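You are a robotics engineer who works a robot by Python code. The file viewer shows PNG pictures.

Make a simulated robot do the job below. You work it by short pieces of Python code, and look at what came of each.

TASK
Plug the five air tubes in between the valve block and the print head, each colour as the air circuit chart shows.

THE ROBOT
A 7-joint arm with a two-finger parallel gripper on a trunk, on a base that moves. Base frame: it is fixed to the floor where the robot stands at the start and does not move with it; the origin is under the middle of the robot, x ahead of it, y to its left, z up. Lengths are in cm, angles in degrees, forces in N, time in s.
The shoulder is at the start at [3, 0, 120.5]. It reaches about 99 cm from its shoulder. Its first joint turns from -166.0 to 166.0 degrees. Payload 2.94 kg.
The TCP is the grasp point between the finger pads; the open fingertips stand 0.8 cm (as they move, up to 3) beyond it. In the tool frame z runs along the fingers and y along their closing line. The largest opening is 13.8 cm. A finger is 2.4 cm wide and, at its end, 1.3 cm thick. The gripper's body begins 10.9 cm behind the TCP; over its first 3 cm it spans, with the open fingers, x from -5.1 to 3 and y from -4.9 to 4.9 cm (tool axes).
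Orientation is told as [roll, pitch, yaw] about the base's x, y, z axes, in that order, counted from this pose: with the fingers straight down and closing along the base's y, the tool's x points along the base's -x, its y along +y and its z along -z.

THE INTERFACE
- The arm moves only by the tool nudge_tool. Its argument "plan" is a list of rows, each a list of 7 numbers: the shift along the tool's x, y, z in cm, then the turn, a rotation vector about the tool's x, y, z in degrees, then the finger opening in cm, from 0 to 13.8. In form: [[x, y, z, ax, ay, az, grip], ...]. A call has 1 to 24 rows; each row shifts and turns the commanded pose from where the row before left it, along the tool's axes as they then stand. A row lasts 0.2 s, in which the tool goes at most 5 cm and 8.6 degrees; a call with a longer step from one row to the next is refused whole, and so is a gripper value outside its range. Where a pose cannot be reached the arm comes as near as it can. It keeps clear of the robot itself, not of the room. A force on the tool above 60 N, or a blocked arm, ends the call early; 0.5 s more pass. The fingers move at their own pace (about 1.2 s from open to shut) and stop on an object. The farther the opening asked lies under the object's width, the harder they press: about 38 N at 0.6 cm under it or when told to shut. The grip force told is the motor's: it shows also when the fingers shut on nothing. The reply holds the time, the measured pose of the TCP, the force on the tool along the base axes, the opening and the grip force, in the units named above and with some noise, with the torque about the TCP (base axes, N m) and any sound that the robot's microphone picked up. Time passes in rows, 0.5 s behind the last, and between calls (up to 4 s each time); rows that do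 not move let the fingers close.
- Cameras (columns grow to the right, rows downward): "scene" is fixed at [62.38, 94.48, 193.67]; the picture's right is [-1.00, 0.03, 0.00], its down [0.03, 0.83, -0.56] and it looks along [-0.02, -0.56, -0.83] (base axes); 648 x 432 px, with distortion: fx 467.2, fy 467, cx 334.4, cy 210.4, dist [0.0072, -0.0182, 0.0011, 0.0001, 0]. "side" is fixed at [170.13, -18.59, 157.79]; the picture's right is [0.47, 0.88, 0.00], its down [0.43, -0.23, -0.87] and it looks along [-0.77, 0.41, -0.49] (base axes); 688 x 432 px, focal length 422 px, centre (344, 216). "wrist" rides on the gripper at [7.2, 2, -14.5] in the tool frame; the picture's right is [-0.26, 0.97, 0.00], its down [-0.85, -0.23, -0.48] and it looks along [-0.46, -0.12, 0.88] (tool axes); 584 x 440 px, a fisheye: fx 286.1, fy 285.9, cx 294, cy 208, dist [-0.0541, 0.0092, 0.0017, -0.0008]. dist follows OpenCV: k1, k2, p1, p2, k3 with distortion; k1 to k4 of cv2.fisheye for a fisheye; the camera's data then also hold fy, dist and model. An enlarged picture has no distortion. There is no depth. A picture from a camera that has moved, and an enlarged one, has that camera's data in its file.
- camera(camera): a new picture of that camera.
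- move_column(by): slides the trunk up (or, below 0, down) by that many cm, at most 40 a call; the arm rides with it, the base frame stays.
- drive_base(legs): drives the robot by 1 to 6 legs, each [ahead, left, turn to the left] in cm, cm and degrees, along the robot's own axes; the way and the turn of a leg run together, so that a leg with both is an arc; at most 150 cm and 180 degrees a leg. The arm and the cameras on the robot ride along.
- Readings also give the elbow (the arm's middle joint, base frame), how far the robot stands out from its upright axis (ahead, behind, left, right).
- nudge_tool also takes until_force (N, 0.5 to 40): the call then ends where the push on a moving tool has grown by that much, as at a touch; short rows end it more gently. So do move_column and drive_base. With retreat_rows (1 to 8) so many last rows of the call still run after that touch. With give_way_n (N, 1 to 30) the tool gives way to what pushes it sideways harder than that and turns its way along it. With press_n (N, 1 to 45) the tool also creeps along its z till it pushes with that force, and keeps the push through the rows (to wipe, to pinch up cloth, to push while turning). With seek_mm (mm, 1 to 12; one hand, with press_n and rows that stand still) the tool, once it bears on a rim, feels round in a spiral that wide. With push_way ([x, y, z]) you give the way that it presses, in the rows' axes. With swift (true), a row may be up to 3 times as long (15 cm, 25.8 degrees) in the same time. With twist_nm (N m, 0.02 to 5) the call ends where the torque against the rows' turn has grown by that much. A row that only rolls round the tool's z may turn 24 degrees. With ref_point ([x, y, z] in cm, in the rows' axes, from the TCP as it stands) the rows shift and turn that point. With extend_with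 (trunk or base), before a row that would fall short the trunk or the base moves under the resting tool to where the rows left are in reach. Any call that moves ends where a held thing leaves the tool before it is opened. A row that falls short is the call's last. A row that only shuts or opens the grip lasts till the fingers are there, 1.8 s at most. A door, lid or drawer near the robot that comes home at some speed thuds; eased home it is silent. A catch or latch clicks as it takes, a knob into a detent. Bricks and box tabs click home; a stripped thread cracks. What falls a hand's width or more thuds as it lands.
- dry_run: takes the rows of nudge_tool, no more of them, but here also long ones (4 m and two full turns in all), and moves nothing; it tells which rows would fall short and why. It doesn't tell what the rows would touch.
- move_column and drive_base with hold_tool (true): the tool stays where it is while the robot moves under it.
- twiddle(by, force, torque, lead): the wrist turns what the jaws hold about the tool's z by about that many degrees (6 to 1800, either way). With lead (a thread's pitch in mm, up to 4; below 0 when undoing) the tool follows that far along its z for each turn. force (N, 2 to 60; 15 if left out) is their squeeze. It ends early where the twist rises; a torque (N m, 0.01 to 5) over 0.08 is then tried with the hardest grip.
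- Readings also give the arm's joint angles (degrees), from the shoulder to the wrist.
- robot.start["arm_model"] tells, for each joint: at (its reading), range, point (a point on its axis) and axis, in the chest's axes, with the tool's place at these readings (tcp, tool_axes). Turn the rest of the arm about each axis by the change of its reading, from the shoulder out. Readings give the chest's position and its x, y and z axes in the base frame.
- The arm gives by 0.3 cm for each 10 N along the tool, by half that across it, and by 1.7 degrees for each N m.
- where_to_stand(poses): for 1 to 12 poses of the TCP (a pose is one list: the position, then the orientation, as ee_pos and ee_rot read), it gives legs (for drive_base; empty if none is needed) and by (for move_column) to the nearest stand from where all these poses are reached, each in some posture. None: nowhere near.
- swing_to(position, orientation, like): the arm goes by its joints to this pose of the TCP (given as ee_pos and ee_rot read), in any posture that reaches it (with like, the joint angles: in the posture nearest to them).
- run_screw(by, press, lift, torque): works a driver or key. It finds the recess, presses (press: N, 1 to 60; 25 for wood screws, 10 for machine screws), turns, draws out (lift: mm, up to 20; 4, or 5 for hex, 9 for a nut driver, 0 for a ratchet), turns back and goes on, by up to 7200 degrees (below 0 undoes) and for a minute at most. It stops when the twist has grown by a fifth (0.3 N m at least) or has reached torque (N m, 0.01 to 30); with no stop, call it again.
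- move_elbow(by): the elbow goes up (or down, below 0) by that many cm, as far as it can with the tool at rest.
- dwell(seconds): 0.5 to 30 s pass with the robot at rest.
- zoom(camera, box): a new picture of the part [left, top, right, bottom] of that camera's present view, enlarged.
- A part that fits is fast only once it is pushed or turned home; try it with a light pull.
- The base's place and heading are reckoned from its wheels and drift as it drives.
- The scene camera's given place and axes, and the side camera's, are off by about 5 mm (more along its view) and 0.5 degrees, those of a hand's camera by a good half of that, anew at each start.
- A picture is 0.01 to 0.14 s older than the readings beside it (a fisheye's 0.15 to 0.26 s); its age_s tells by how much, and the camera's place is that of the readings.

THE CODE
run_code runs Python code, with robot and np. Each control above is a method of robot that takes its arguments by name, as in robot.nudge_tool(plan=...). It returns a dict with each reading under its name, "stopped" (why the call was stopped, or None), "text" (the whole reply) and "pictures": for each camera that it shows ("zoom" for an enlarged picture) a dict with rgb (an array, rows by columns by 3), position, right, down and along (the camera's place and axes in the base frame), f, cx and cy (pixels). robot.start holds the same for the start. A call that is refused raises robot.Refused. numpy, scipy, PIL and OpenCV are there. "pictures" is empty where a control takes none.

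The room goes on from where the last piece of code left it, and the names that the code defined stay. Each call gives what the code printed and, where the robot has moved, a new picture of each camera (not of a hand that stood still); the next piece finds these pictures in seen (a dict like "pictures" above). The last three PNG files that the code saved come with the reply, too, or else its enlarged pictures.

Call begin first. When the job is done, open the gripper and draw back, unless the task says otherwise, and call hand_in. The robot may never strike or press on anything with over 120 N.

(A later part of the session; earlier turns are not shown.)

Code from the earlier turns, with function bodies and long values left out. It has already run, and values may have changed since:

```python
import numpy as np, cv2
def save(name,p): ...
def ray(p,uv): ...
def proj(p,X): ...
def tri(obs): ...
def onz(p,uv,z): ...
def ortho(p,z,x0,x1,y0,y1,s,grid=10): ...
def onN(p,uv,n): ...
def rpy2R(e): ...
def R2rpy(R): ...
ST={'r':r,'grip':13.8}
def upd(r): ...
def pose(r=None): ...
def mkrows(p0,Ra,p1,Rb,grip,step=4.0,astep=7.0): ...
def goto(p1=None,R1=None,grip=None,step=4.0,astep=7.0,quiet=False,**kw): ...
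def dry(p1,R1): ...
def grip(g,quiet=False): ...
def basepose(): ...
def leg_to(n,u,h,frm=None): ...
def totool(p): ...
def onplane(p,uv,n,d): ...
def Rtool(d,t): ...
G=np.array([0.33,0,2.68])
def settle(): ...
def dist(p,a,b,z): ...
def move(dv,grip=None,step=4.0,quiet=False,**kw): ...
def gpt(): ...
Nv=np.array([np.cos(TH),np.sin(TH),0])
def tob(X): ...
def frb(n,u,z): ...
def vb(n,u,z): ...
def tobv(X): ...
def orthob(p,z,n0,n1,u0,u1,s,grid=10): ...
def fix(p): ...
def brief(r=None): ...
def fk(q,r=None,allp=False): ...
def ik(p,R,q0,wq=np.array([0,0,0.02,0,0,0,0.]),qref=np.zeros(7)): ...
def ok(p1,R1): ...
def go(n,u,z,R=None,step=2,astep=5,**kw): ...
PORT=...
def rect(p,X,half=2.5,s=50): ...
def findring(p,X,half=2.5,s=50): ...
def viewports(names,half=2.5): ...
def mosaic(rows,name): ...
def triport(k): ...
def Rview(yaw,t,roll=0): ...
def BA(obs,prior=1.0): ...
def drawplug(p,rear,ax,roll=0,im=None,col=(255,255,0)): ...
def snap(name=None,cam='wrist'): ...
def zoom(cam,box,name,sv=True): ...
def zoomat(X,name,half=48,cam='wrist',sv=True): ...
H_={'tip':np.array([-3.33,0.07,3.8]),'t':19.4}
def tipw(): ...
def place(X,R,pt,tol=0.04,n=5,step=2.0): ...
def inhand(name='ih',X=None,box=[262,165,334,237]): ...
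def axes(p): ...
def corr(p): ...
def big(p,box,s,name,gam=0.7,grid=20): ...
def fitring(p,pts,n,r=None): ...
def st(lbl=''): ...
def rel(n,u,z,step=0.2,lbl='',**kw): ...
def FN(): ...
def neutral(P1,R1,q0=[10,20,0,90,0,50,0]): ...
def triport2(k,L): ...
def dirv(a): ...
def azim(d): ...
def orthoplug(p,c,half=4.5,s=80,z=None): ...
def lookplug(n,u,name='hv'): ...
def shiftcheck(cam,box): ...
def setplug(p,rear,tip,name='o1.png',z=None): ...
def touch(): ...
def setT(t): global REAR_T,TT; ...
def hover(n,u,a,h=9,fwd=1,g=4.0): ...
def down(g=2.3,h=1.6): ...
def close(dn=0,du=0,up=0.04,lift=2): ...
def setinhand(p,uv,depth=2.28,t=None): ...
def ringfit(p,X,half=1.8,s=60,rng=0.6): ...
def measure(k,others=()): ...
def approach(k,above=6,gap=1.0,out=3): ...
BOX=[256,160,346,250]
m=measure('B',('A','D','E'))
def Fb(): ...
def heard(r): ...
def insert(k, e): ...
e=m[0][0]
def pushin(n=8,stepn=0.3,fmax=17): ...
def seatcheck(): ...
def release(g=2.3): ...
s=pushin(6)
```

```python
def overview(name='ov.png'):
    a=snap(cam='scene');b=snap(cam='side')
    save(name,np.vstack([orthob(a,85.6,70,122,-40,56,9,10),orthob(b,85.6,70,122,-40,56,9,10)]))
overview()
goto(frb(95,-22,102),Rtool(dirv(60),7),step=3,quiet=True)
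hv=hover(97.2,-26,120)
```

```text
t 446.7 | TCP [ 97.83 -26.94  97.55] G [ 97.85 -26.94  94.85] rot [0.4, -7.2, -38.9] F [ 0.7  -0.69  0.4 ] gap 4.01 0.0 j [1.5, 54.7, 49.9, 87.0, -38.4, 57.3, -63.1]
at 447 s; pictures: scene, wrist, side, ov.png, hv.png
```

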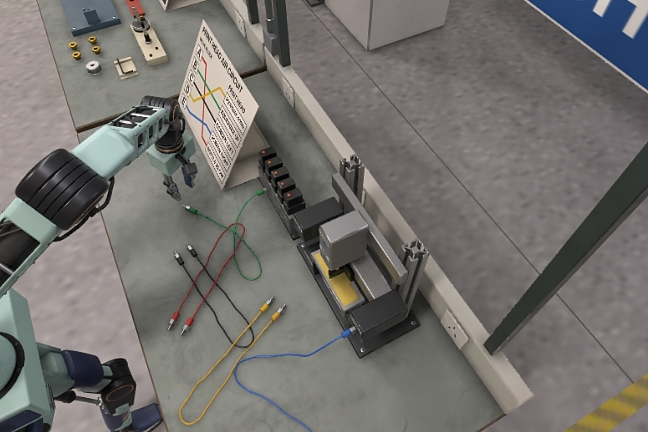

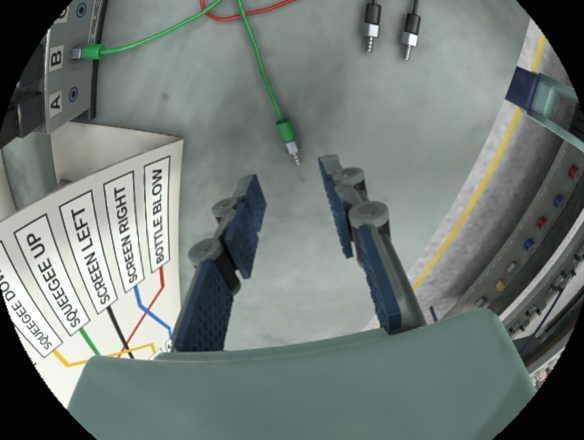

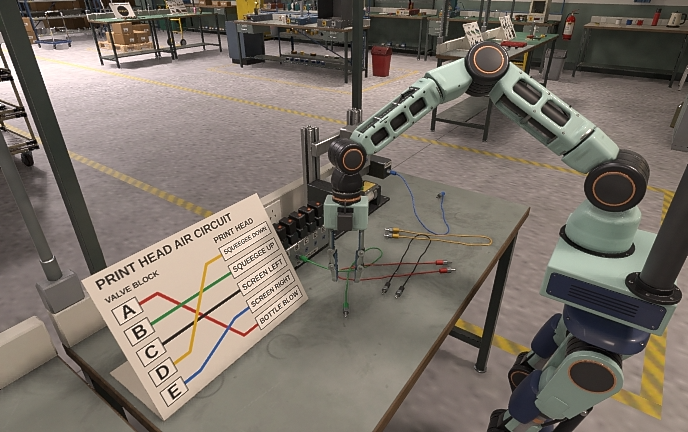

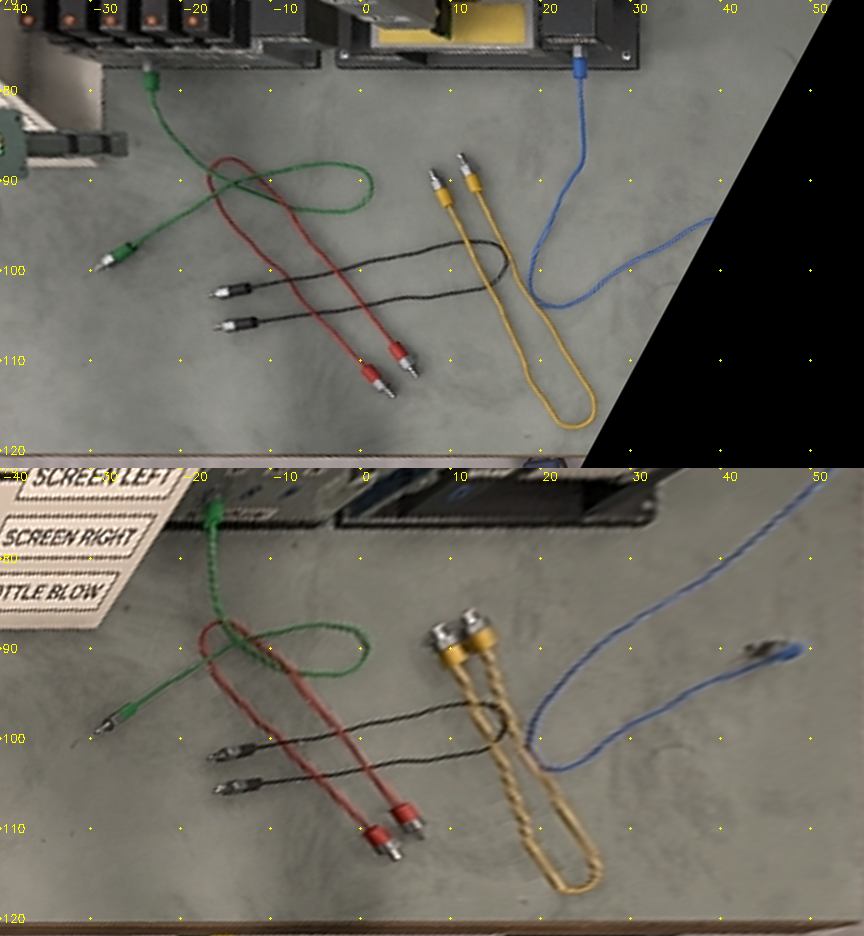

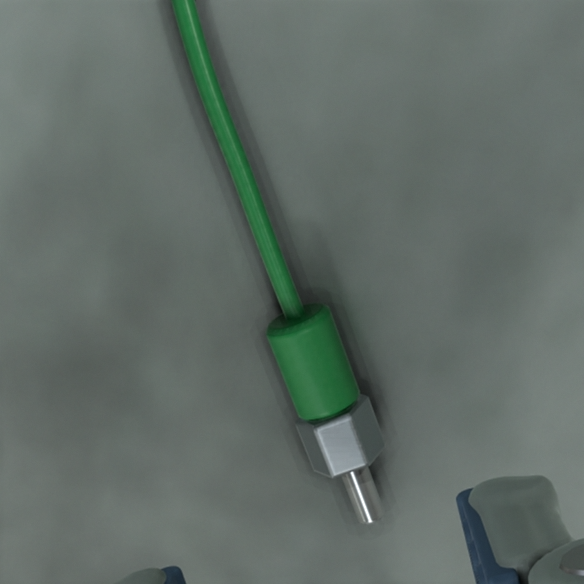

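```python
setplug(hv,(297,318),(372,517),name=None)
down();td=touch()
ih=close()
```

```text
rear [ 97.14 -25.97  85.82] az 124.32693871642962 len 4.619361415322198
placed [ 97.08 -26.04  87.51] err [-0.06 -0.06  0.09] ang [0.03 0.14 0.06] F [-0.24 -0.21  0.23] j [-0.4, 61.7, 45.4, 86.5, -43.2, 50.8, -66.0]
touch tip [ 99.78 -29.86  85.87] F [ 0.4  -0.37  0.  ] M [ 0.   -0.02  0.  ] gap 2.32 0.0 rot [-0.1, -6.9, -34.8]
    ["stopped in row 14: the force on the tool changed by as much as was asked; the commanded pose now lies on the row's line, as far along as the tool got"]
rear pt at [ 97.09 -25.89  85.83] plug [ 97.14 -25.97  85.82]
in tool [0.6  0.04 2.28] [-0.99 -0.    0.12]
rise tip [ 99.78 -29.85  85.87] F [-0.04 -0.09  1.2 ] M [0.02 0.   0.  ] gap 2.32 0.1 rot [-0.1, -6.9, -34.7]
closed tip [ 99.78 -29.85  85.87] F [ 0.13 -0.56  0.05] M [0.03 0.02 0.02] gap 1.36 37.4 rot [-0.1, -6.9, -34.7]
lifted tip [ 99.66 -29.99  87.79] F [ 0.61  0.2  -0.3 ] M [0. 0. 0.] gap 1.36 37.3 rot [-0.1, -6.9, -34.8]
{'tip': array([-3.89,  0.03,  2.81]), 't': 6.900116184433599, 'R': array([[-0.73,  0.63,  0.27],
       [ 0.6 ,  0.77, -0.21],
       [-0.34,  0.  , -0.94]])}
at 457 s; pictures: scene, wrist, side, td.png, ih0.png, ih.png
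```

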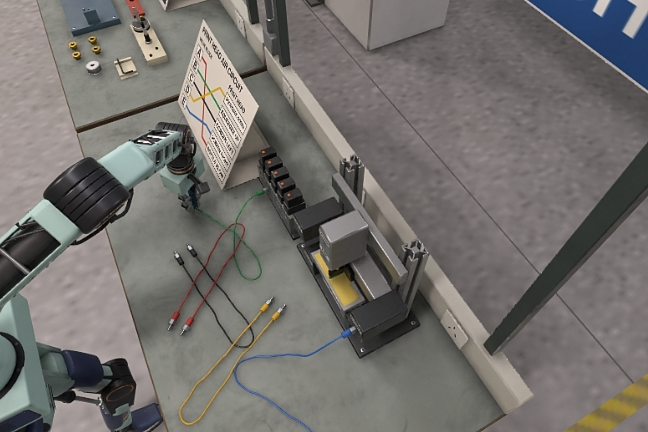

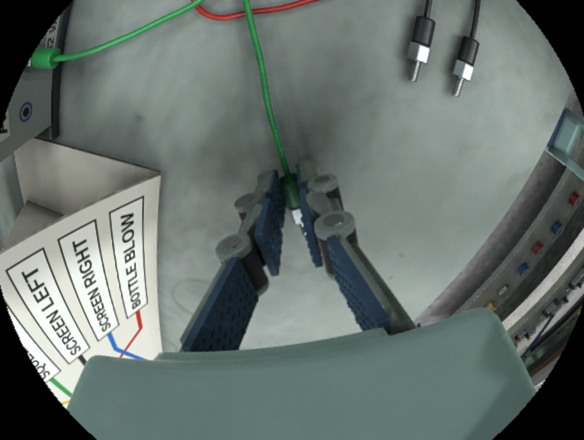

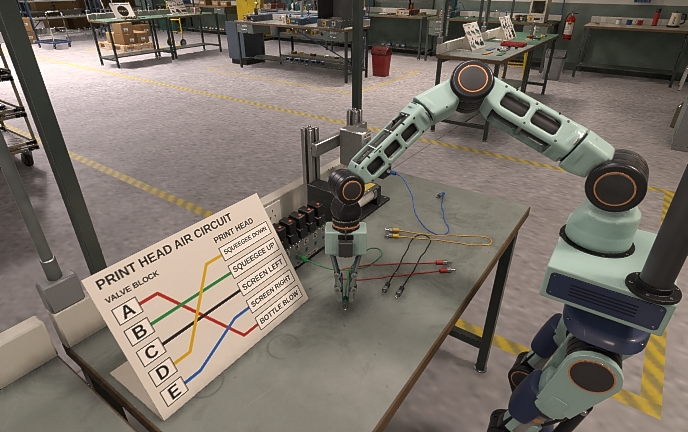

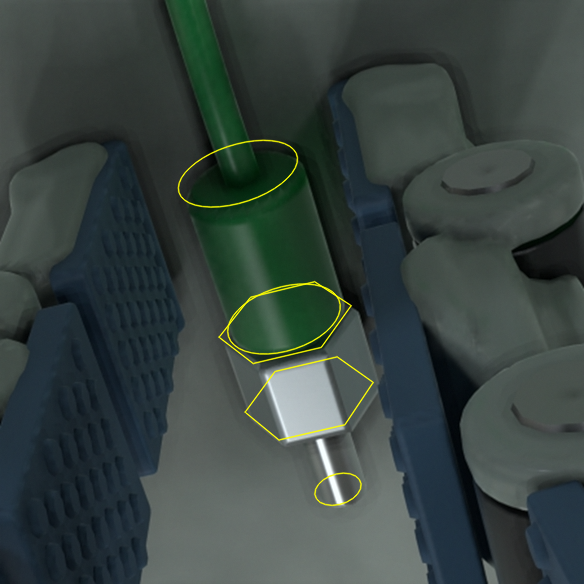

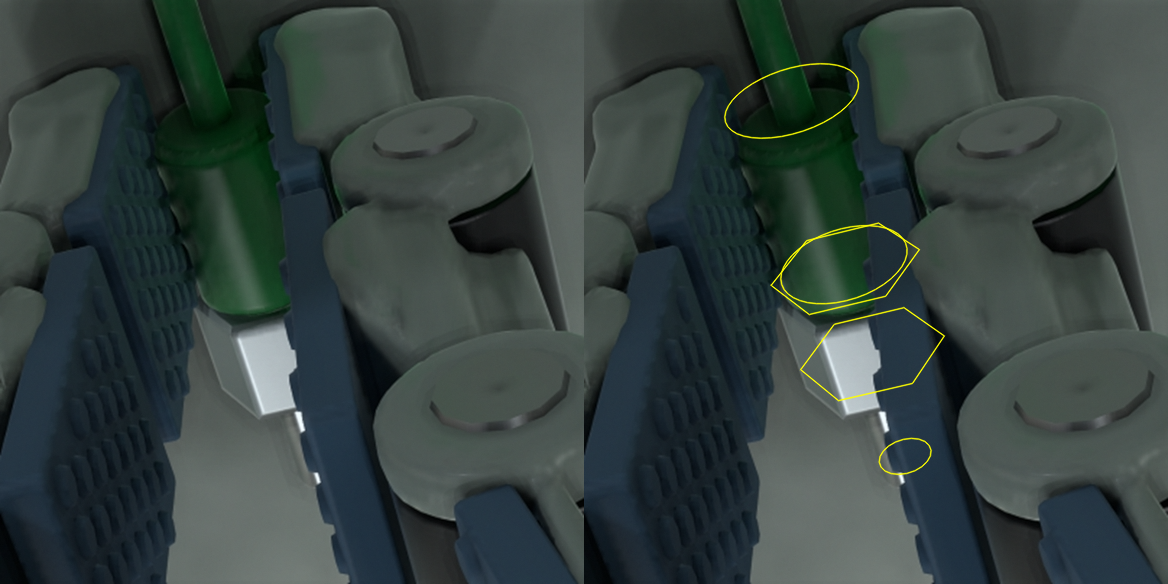

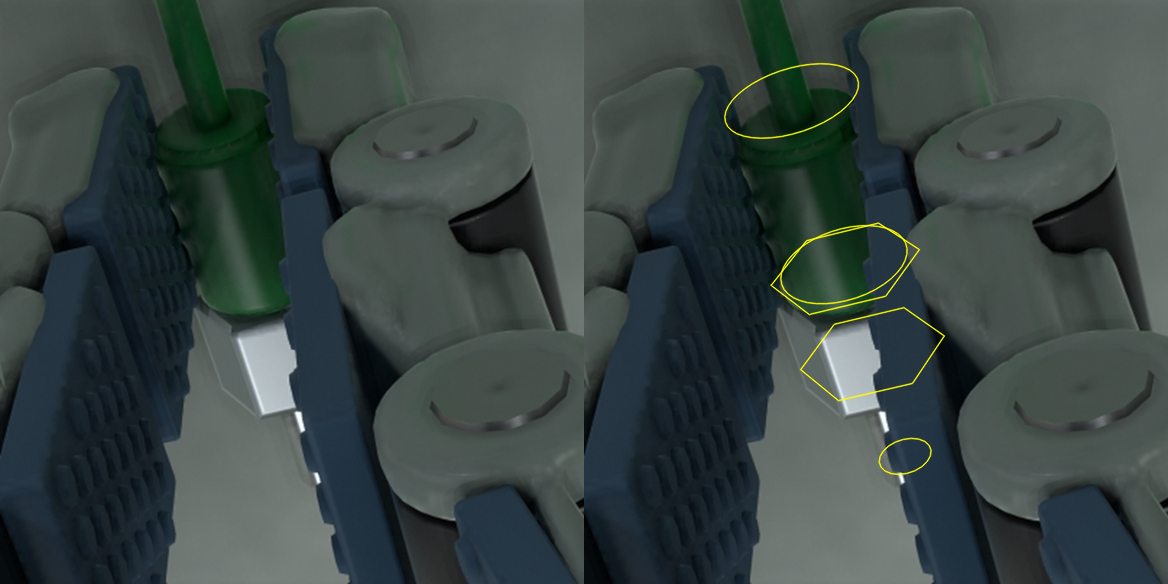

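```python
setinhand(ih,(213,120))
def carry(n,u,z,a=0,t=None,step=1.5,uf=5):
    R1=Rtool(dirv(a),H_['t'] if t is None else t);P1=frb(n,u,z)-R1@G
    assert ok(P1,R1)
    p0,Ra=pose();rows=mkrows(p0,Ra,P1,R1,ST['grip'],step,5)
    for i in range(0,len(rows),24):
        r=upd(robot.nudge_tool(plan=rows[i:i+24],**({'until_force':uf} if uf else {})))
        if r['stopped']: break
    brief();return not r['stopped']
carry(98,-24,98,110) and carry(100,-8,104,40) and carry(95,6,108,0)
settle();overview()
```

```text
rear [0.54 0.03 2.23] tip [-4.1   0.01  2.79]
t 461.4 | TCP [ 98.04 -23.8  100.71] G [ 98.06 -23.79  98.01] rot [0.3, -6.9, -49.1] F [-0.03 -0.63 -0.6 ] gap 1.36 38.5 j [5.4, 47.5, 48.7, 92.2, -33.2, 55.4, -57.0]
t 468.6 | TCP [100.03  -7.95 106.8 ] G [100.02  -7.96 104.1 ] rot [0.0, -7.3, -119.1] F [-0.86 -0.85 -0.2 ] gap 1.36 37.8 j [19.2, 21.2, 38.3, 113.5, -15.0, 43.6, -12.0]
t 475.2 | TCP [ 95.07   6.19 110.79] G [ 95.07   6.18 108.09] rot [0.1, -7.0, -159.3] F [-0.32  0.55 -0.3 ] gap 1.36 37.5 j [23.8, 19.7, 25.5, 104.8, -11.0, 50.8, 7.6]
at 476 s; pictures: scene, wrist, side, ov.png
```

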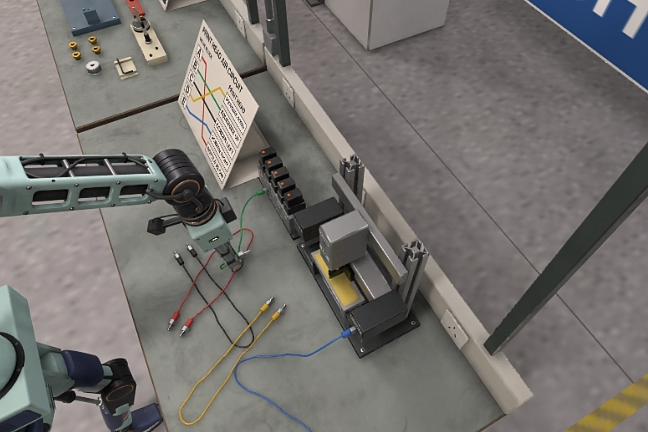

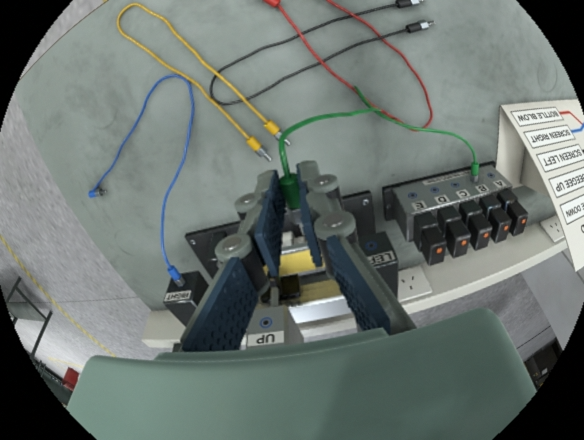

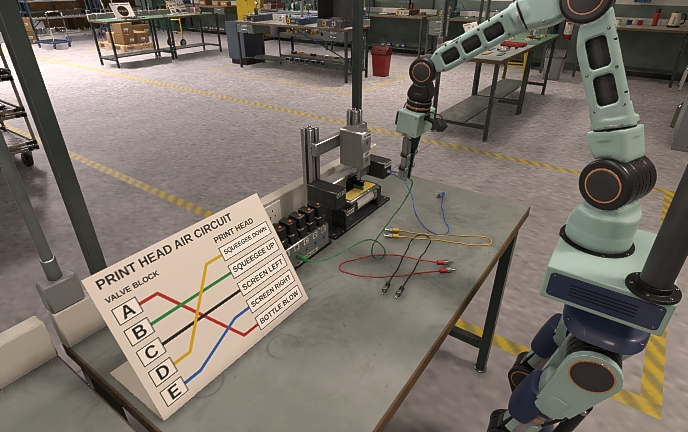

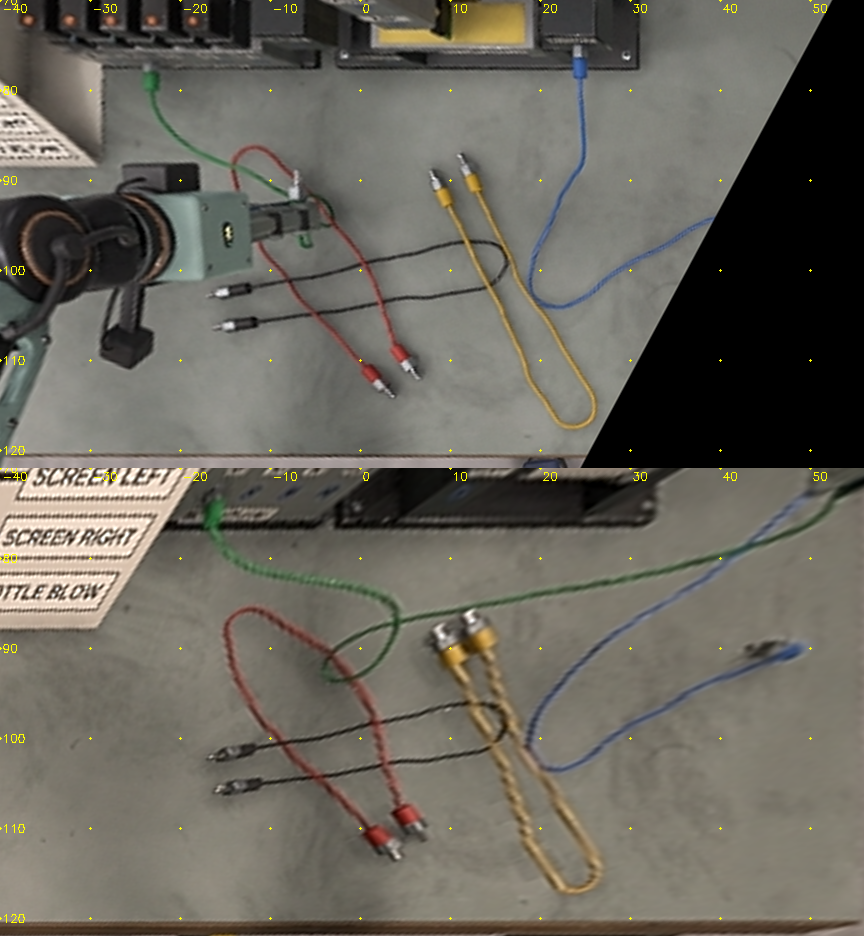

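```python
zoom('side',[345,220,415,275],'a')
zoom('wrist',[325,55,425,155],'b')
```

```text
at 476 s; pictures: a.png, b.png
```

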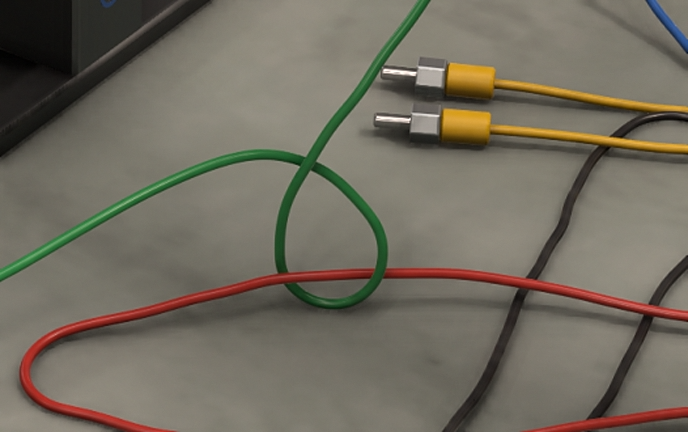

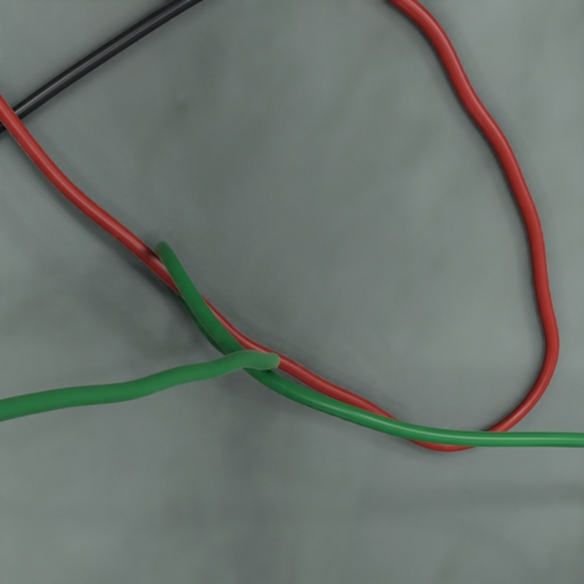

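```python
carry(92,13,110,0)
if approach('UP',above=1.0,out=4):
    m=measure('UP',('DOWN',));inhand('ih',PORT['UP'],BOX)
    zoomat(PORT['UP']+Nv,'sd',22,'side')
```

```text
t 479.2 | TCP [ 92.08  12.82 112.6 ] G [ 92.1   12.84 109.9 ] rot [-0.4, -6.6, -159.2] F [-0.92 -0.72 -0.6 ] gap 1.36 38.3 j [29.8, 24.2, 25.4, 95.1, -11.8, 56.6, 0.2]
placed [ 78.27  13.78 106.52] err [ 0.01 -0.05 -0.03] ang [0.  0.1 0. ] F [ 0.07 -0.32 -0.43] j [23.5, 40.5, 22.3, 74.6, -15.6, 60.7, 1.0]
UP ring off [-0.    0.01  0.18] score 8.1 -> need [-0.99  0.03  0.12]
DOWN ring off [-0.    0.01  0.14] score 18.0 -> need [-0.99  0.04  0.08]
at 488 s; pictures: scene, wrist, side, ring.png, ih.png, sd.png
```

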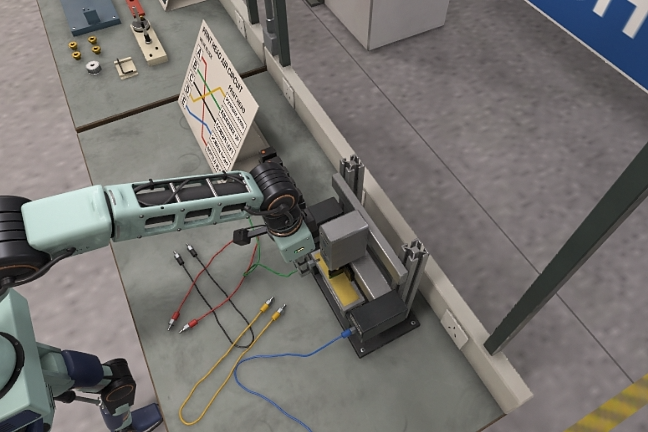

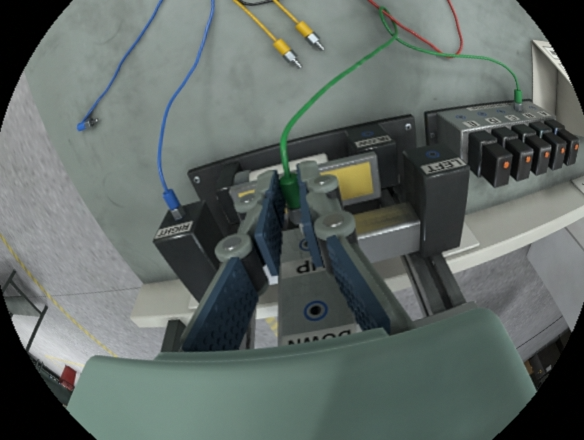

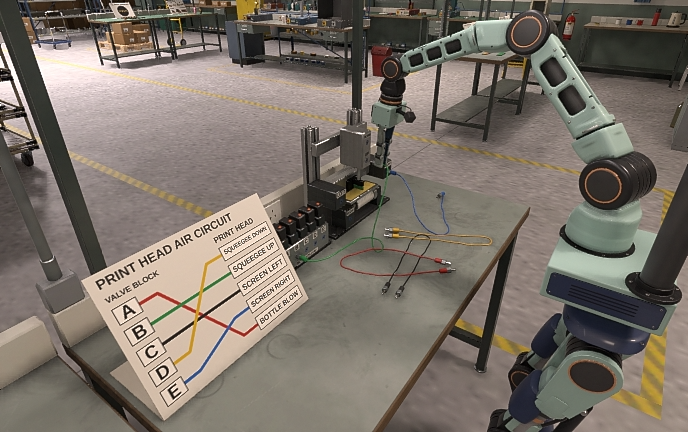

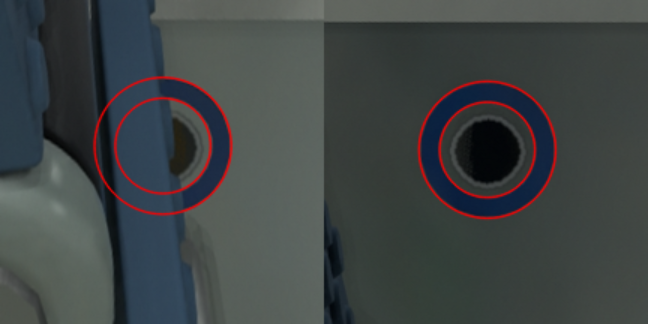

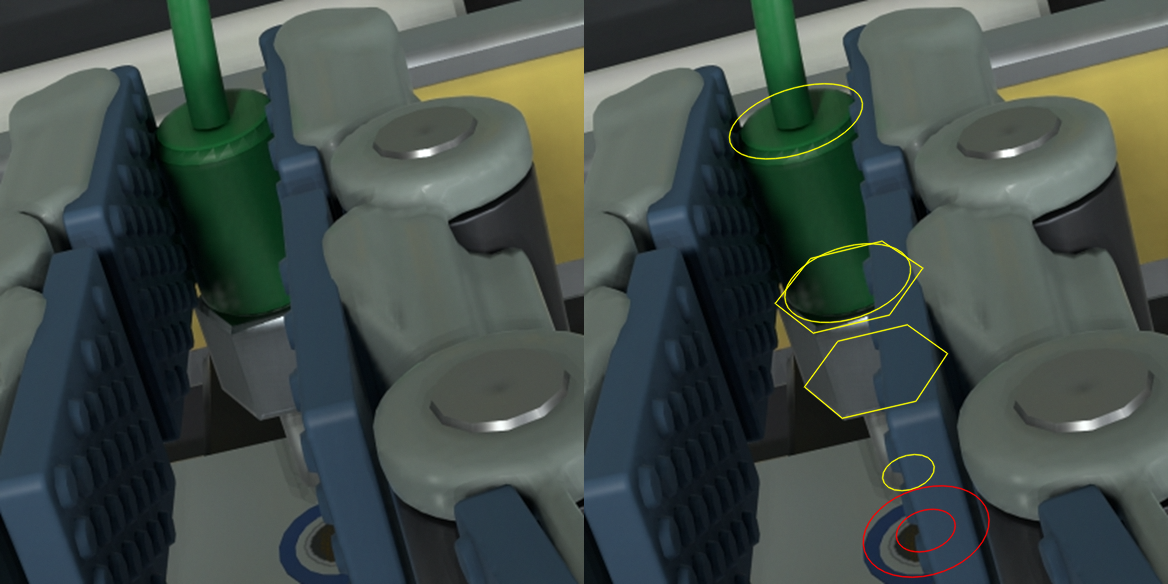

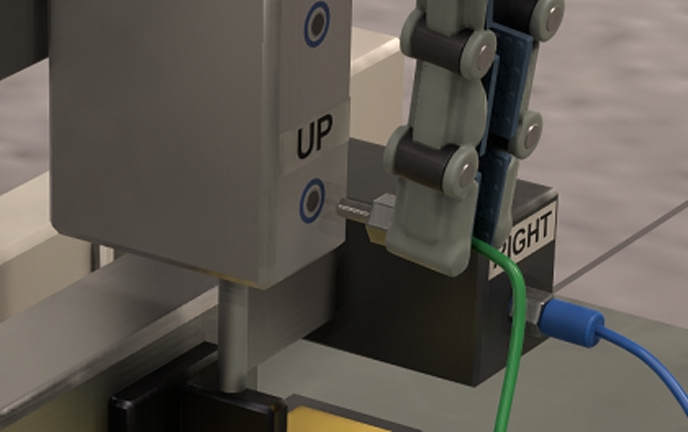

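```python
def doinsert(k,e,dz=-0.08):
    depth,n0,r=insert(k,np.array(e)+[0,0,dz])
    s=heard(r)
    for i in range(8):
        if s: break
        s=pushin(1)
        d=n0-tob(tipw())[0]
        if not s and (Fb()[0]>18 or (Fb()[0]>8 and d<0.5)): print('blocked at depth',round(d,2));return False
    print('snap',s,'depth',round(n0-tob(tipw())[0],2))
    return s and seatcheck()
if doinsert('UP',m[0][0]):
    release();rel(9,0,4,step=2);settle();zoomat(PORT['UP']+2*Nv,'sd',22,'side');overview()
```

```text
line tip [ 77.81  13.73 106.55] F [ 0.3  -0.33 -1.  ] M [ 0.03  0.01 -0.01] gap 1.36 37.5 rot [0.0, -6.9, -159.1]
   tip [ 77.81  13.74 106.6 ] F [-0.51 -0.28 -0.02] M [0.01 0.02 0.  ] gap 1.36 37.6 rot [0.0, -7.0, -159.1]
enter tip [ 76.85  13.87 106.57] F [ 0.72  0.48 -1.4 ] M [ 0.03 -0.1  -0.02] gap 1.36 37.7 rot [0.0, -6.9, -159.3]
   tip [ 76.86  13.87 106.57] F [ 0.69  0.76 -1.7 ] M [-0.01 -0.1  -0.05] gap 1.36 38.0 rot [0.0, -6.9, -159.3]
depth 0.5
push tip [ 76.82  14.03 106.51] F [ 3.61  0.76 -1.4 ] M [-0.01 -0.12 -0.02] gap 1.36 37.9 rot [-0.1, -6.8, -159.3]
     tip [ 76.82  14.03 106.51] F [ 3.72  0.3  -1.37] M [ 0.   -0.11  0.  ] gap 1.36 37.9 rot [-0.1, -6.8, -159.3]
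push tip [ 76.42  13.89 106.56] F [ 3.31  1.09 -1.5 ] M [ 0.02 -0.16 -0.07] gap 1.36 38.0 rot [-0.1, -6.8, -159.3]
     tip [ 76.42  13.89 106.56] F [ 2.94  0.76 -1.68] M [ 0.03 -0.12 -0.04] gap 1.36 37.9 rot [-0.1, -6.8, -159.3]
push tip [ 76.34  13.92 106.57] F [7.24 0.45 0.6 ] M [-0.01 -0.09 -0.04] gap 1.36 37.9 rot [-0.1, -6.7, -159.3]
     tip [ 76.34  13.92 106.57] F [6.82 0.63 1.26] M [ 0.01 -0.12 -0.02] gap 1.36 37.6 rot [-0.1, -6.7, -159.3]
push tip [ 76.22  13.86 106.48] F [10.66 -0.11  1.9 ] M [-0.01 -0.19  0.01] gap 1.36 38.0 rot [0.1, -6.5, -159.3]
     tip [ 76.22  13.85 106.49] F [10.61  0.14  1.17] M [-0.05 -0.18 -0.04] gap 1.36 37.5 rot [0.1, -6.5, -159.3]
push tip [ 75.85  13.83 106.48] F [10.14  0.2   0.8 ] M [ 0.03 -0.15  0.01] gap 1.36 37.5 rot [0.1, -6.5, -159.3]
    ['heard: snap']
     tip [ 75.84  13.82 106.48] F [8.8  0.93 0.87] M [-0.01 -0.17  0.02] gap 1.36 37.9 rot [0.1, -6.5, -159.3]
snap True depth 1.53
bottom tip [ 75.67  13.87 106.39] F [13.1   0.67  1.2 ] M [ 0.02 -0.28 -0.03] gap 1.36 38.0 rot [-0.1, -6.3, -159.3]
     tip [ 75.67  13.86 106.39] F [13.09  0.66  1.15] M [-0.01 -0.3  -0.06] gap 1.36 38.1 rot [-0.1, -6.2, -159.3]
pull tip [ 75.67  13.86 106.4 ] F [1.49 0.82 0.  ] M [ 0.04 -0.08 -0.04] gap 1.36 37.9 rot [0.0, -7.0, -159.3]
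     tip [ 75.66  13.86 106.41] F [0.56 0.25 0.94] M [-0.01 -0.01 -0.06] gap 1.36 37.8 rot [0.0, -7.1, -159.3]
pull tip [ 75.71  13.83 106.54] F [-5.98  0.89  0.1 ] M [-0.03  0.06 -0.02] gap 1.36 37.3 rot [0.0, -7.3, -159.3]
     tip [ 75.71  13.83 106.54] F [-5.84  0.13 -0.32] M [ 0.03  0.05 -0.01] gap 1.36 38.2 rot [0.0, -7.3, -159.3]
held: True moved 0.04
unload tip [ 75.71  13.83 106.54] F [0.05 0.41 0.8 ] M [ 0.01  0.02 -0.02] gap 1.36 37.7 rot [0.0, -7.1, -159.2]
open tip [ 75.67  13.79 106.37] F [ 0.17  0.12 -0.02] M [-0.01  0.03  0.01] gap 2.3 0.2 rot [0.0, -7.1, -158.9]
up tip [ 76.21  13.84 110.07] F [ 0.82 -0.1  -0.2 ] M [0.03 0.04 0.  ] gap 2.3 0.1 rot [-0.1, -7.2, -158.8]
 tip [ 85.41  13.89 113.93] F [0.68 0.38 0.3 ] M [-0.04 -0.03  0.  ] gap 2.3 0.0 rot [0.1, -7.1, -158.8]
at 512 s; pictures: scene, wrist, side, sd.png, ov.png
```

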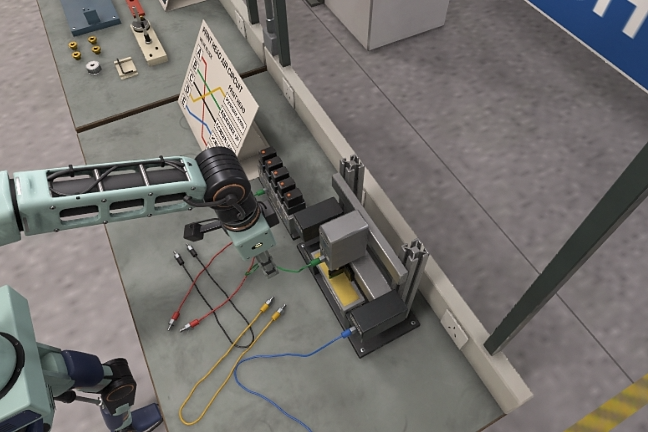

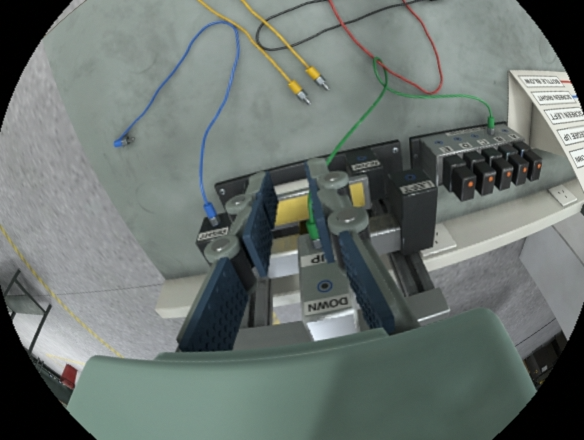

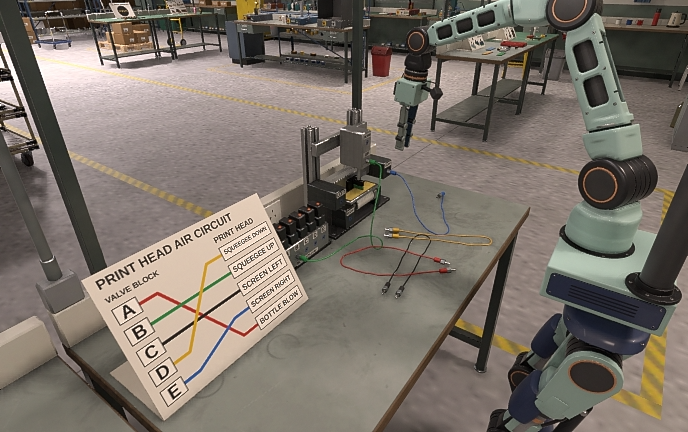

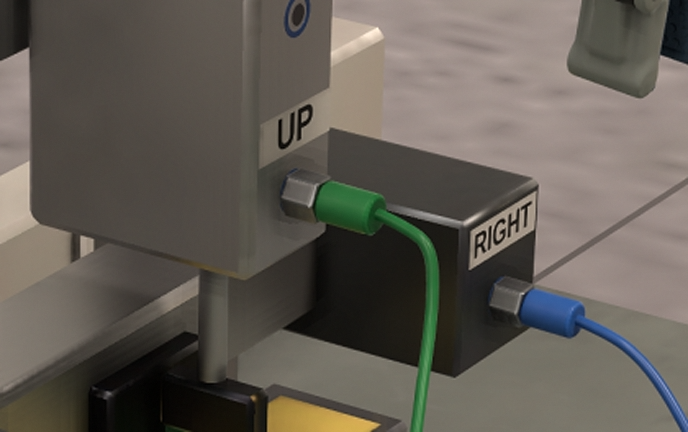

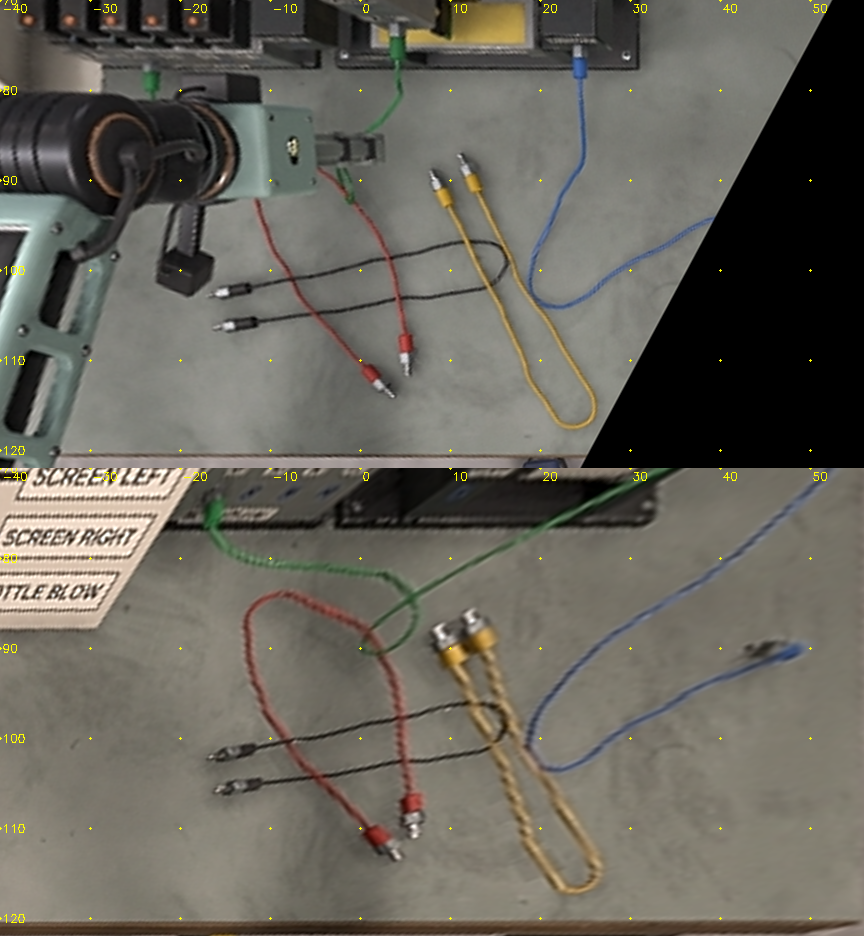

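```python
zoom('side',[345,215,415,270],'a')
zoom('wrist',[335,30,435,130],'b')
go(100,8,112,step=3);settle()
zoomat(frb(90,-1,87),'c',22,'scene')
```

```text
t 513.8 | TCP [ 99.87   7.91 112.03] G [ 99.87   7.9  109.33] rot [0.1, -7.1, -158.8] F [-0.31 -0.52 -0.4 ] gap 2.3 0.0 j [30.2, 11.5, 27.4, 113.0, -6.3, 49.8, 1.0]
at 514 s; pictures: scene, wrist, side, a.png, b.png, c.png
```

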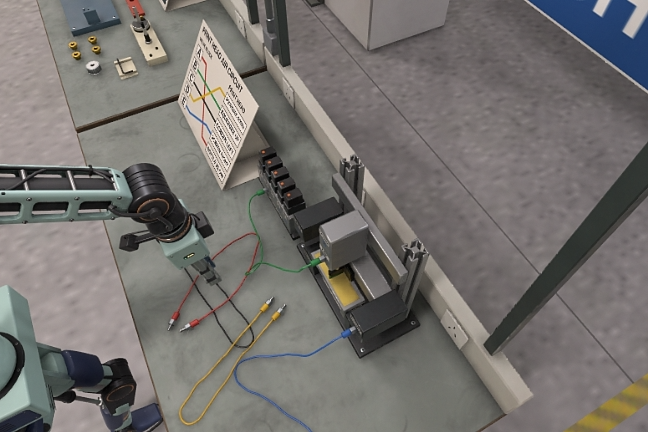

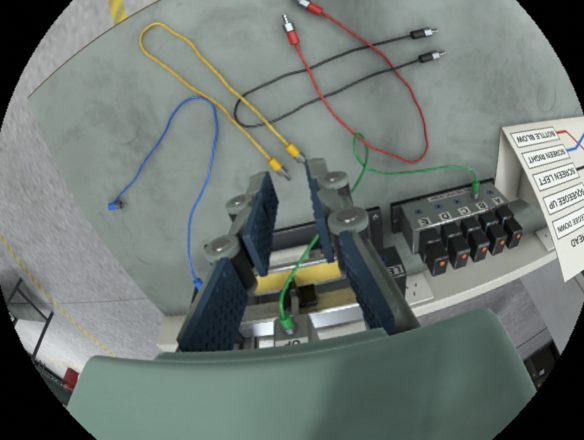

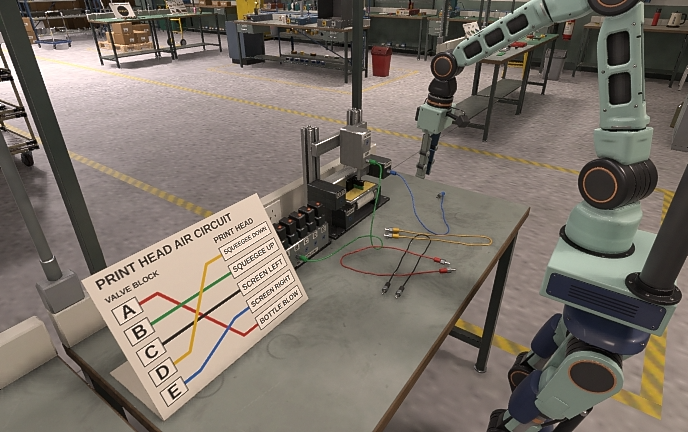

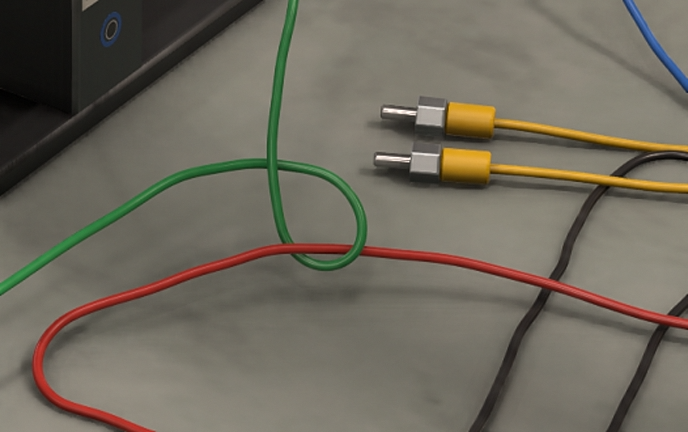

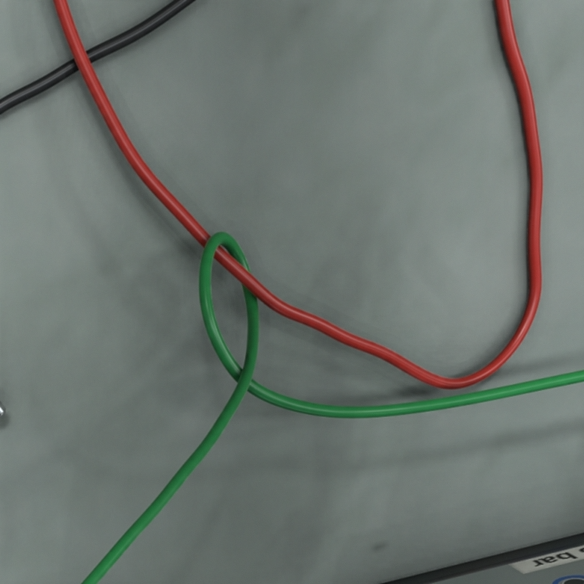

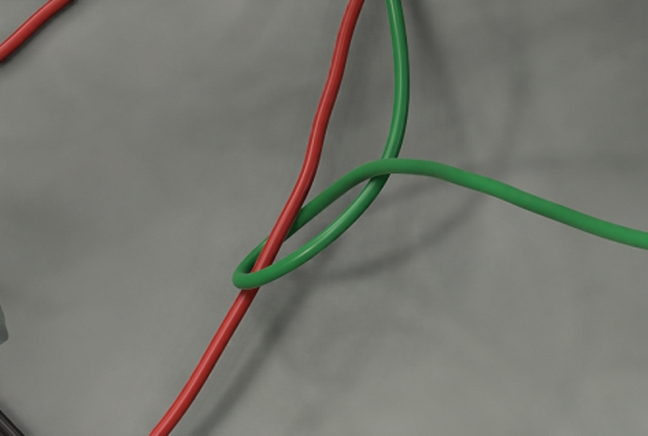

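```python
grip(4,quiet=True)
def moveto(n,u,z,a,t=7,step=3):
    R1=Rtool(dirv(a),t);P1=frb(n,u,z)-R1@G
    assert ok(P1,R1);r=goto(P1,R1,step=step,astep=7);return not r['stopped']
moveto(106,5,104,90)
hv=hover(108.5,5,176)
```

```text
t 517.9 | TCP [106.04   5.1  106.78] G [106.04   5.1  104.08] rot [0.0, -7.0, -69.0] F [-0.01 -0.32 -0.2 ] gap 4.02 0.1 j [45.8, 15.2, 43.9, 122.1, -4.7, 47.2, -88.6]
t 520.9 | TCP [109.58   4.8   97.36] G [109.57   4.82  94.66] rot [0.3, -6.9, 16.7] F [-0.15  0.16  0.8 ] gap 4.02 0.1 j [45.5, 32.9, 51.8, 126.6, -35.8, 45.3, -143.1]
at 521 s; pictures: scene, wrist, side, hv.png
```

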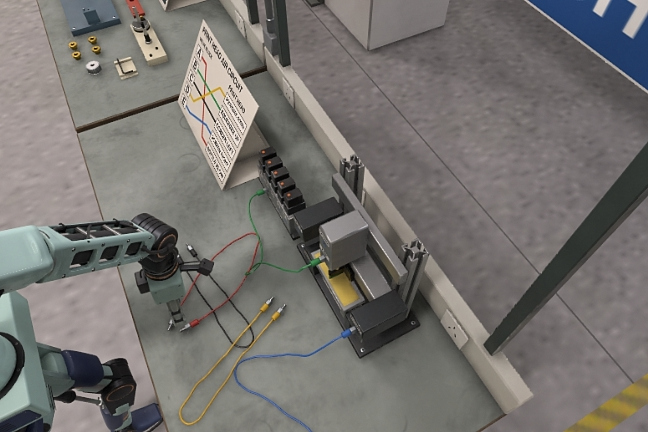

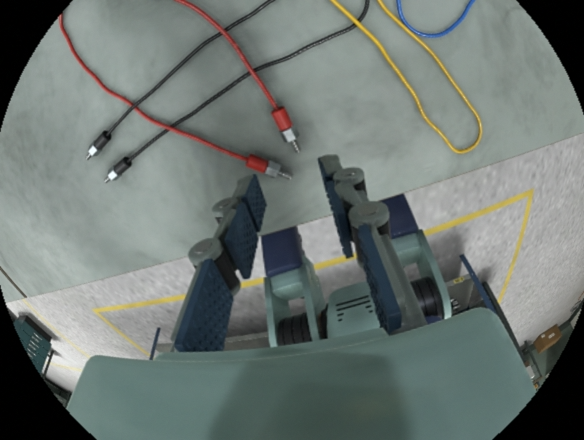

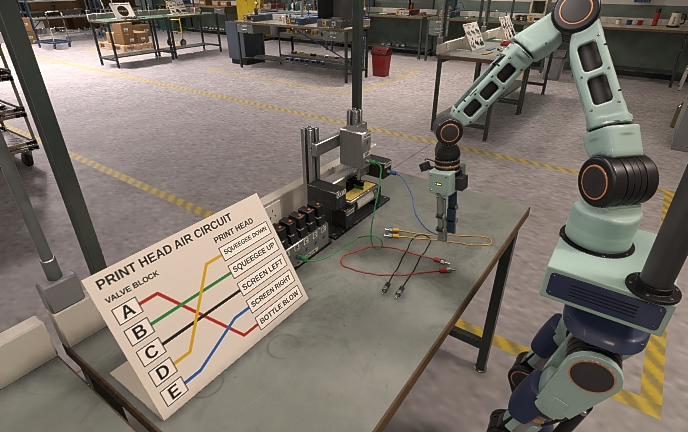

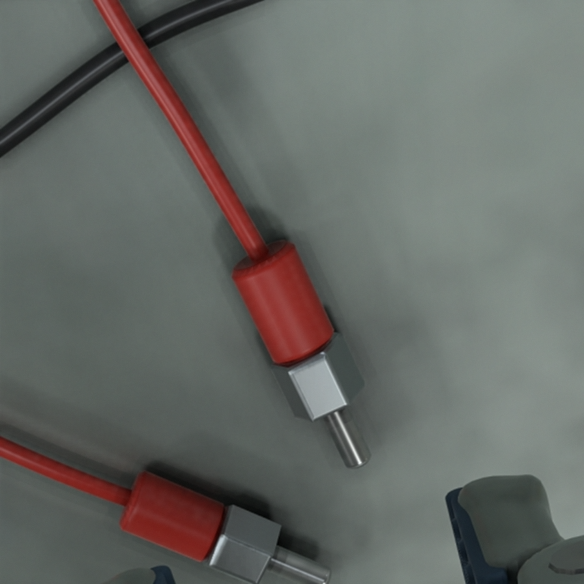

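```python
setplug(hv,(263,257),(358,460),name=None)
down();td=touch()
ih=close()
```

```text
rear [107.05   4.77  85.82] az -175.57178236624347 len 4.577653430744555
placed [107.13   4.74  87.41] err [ 0.08 -0.03 -0.01] ang [ 0.19  0.11 -0.  ] F [-0.22  0.34  0.14] j [36.3, 44.5, 42.0, 123.1, -49.0, 39.6, -141.7]
touch tip [111.96   5.05  85.8 ] F [-1.41  0.22  0.4 ] M [0.03 0.02 0.  ] gap 2.29 0.0 rot [0.2, -6.9, 25.3]
    ["stopped in row 14: the force on the tool changed by as much as was asked; the commanded pose now lies on the row's line, as far along as the tool got"]
rear pt at [107.1    4.69  85.76] plug [107.05   4.77  85.82]
in tool [0.7  0.03 2.21] [-0.99 -0.    0.12]
rise tip [111.94   4.99  85.73] F [-0.08  0.35  0.3 ] M [ 0.    0.03 -0.04] gap 2.29 0.0 rot [0.2, -6.9, 25.3]
closed tip [111.94   5.    85.71] F [ 0.18 -0.05 -0.04] M [-0.05 -0.   -0.03] gap 1.37 38.2 rot [-0.1, -6.6, 25.4]
lifted tip [111.71   5.09  87.69] F [0.21 0.56 0.1 ] M [-0.01 -0.01  0.01] gap 1.37 38.4 rot [-0.2, -6.5, 25.5]
{'tip': array([-3.89,  0.03,  2.78]), 't': 6.600114489869708, 'R': array([[-0.73,  0.63,  0.27],
       [ 0.6 ,  0.77, -0.21],
       [-0.34,  0.  , -0.94]])}
at 531 s; pictures: scene, wrist, side, td.png, ih0.png, ih.png
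```

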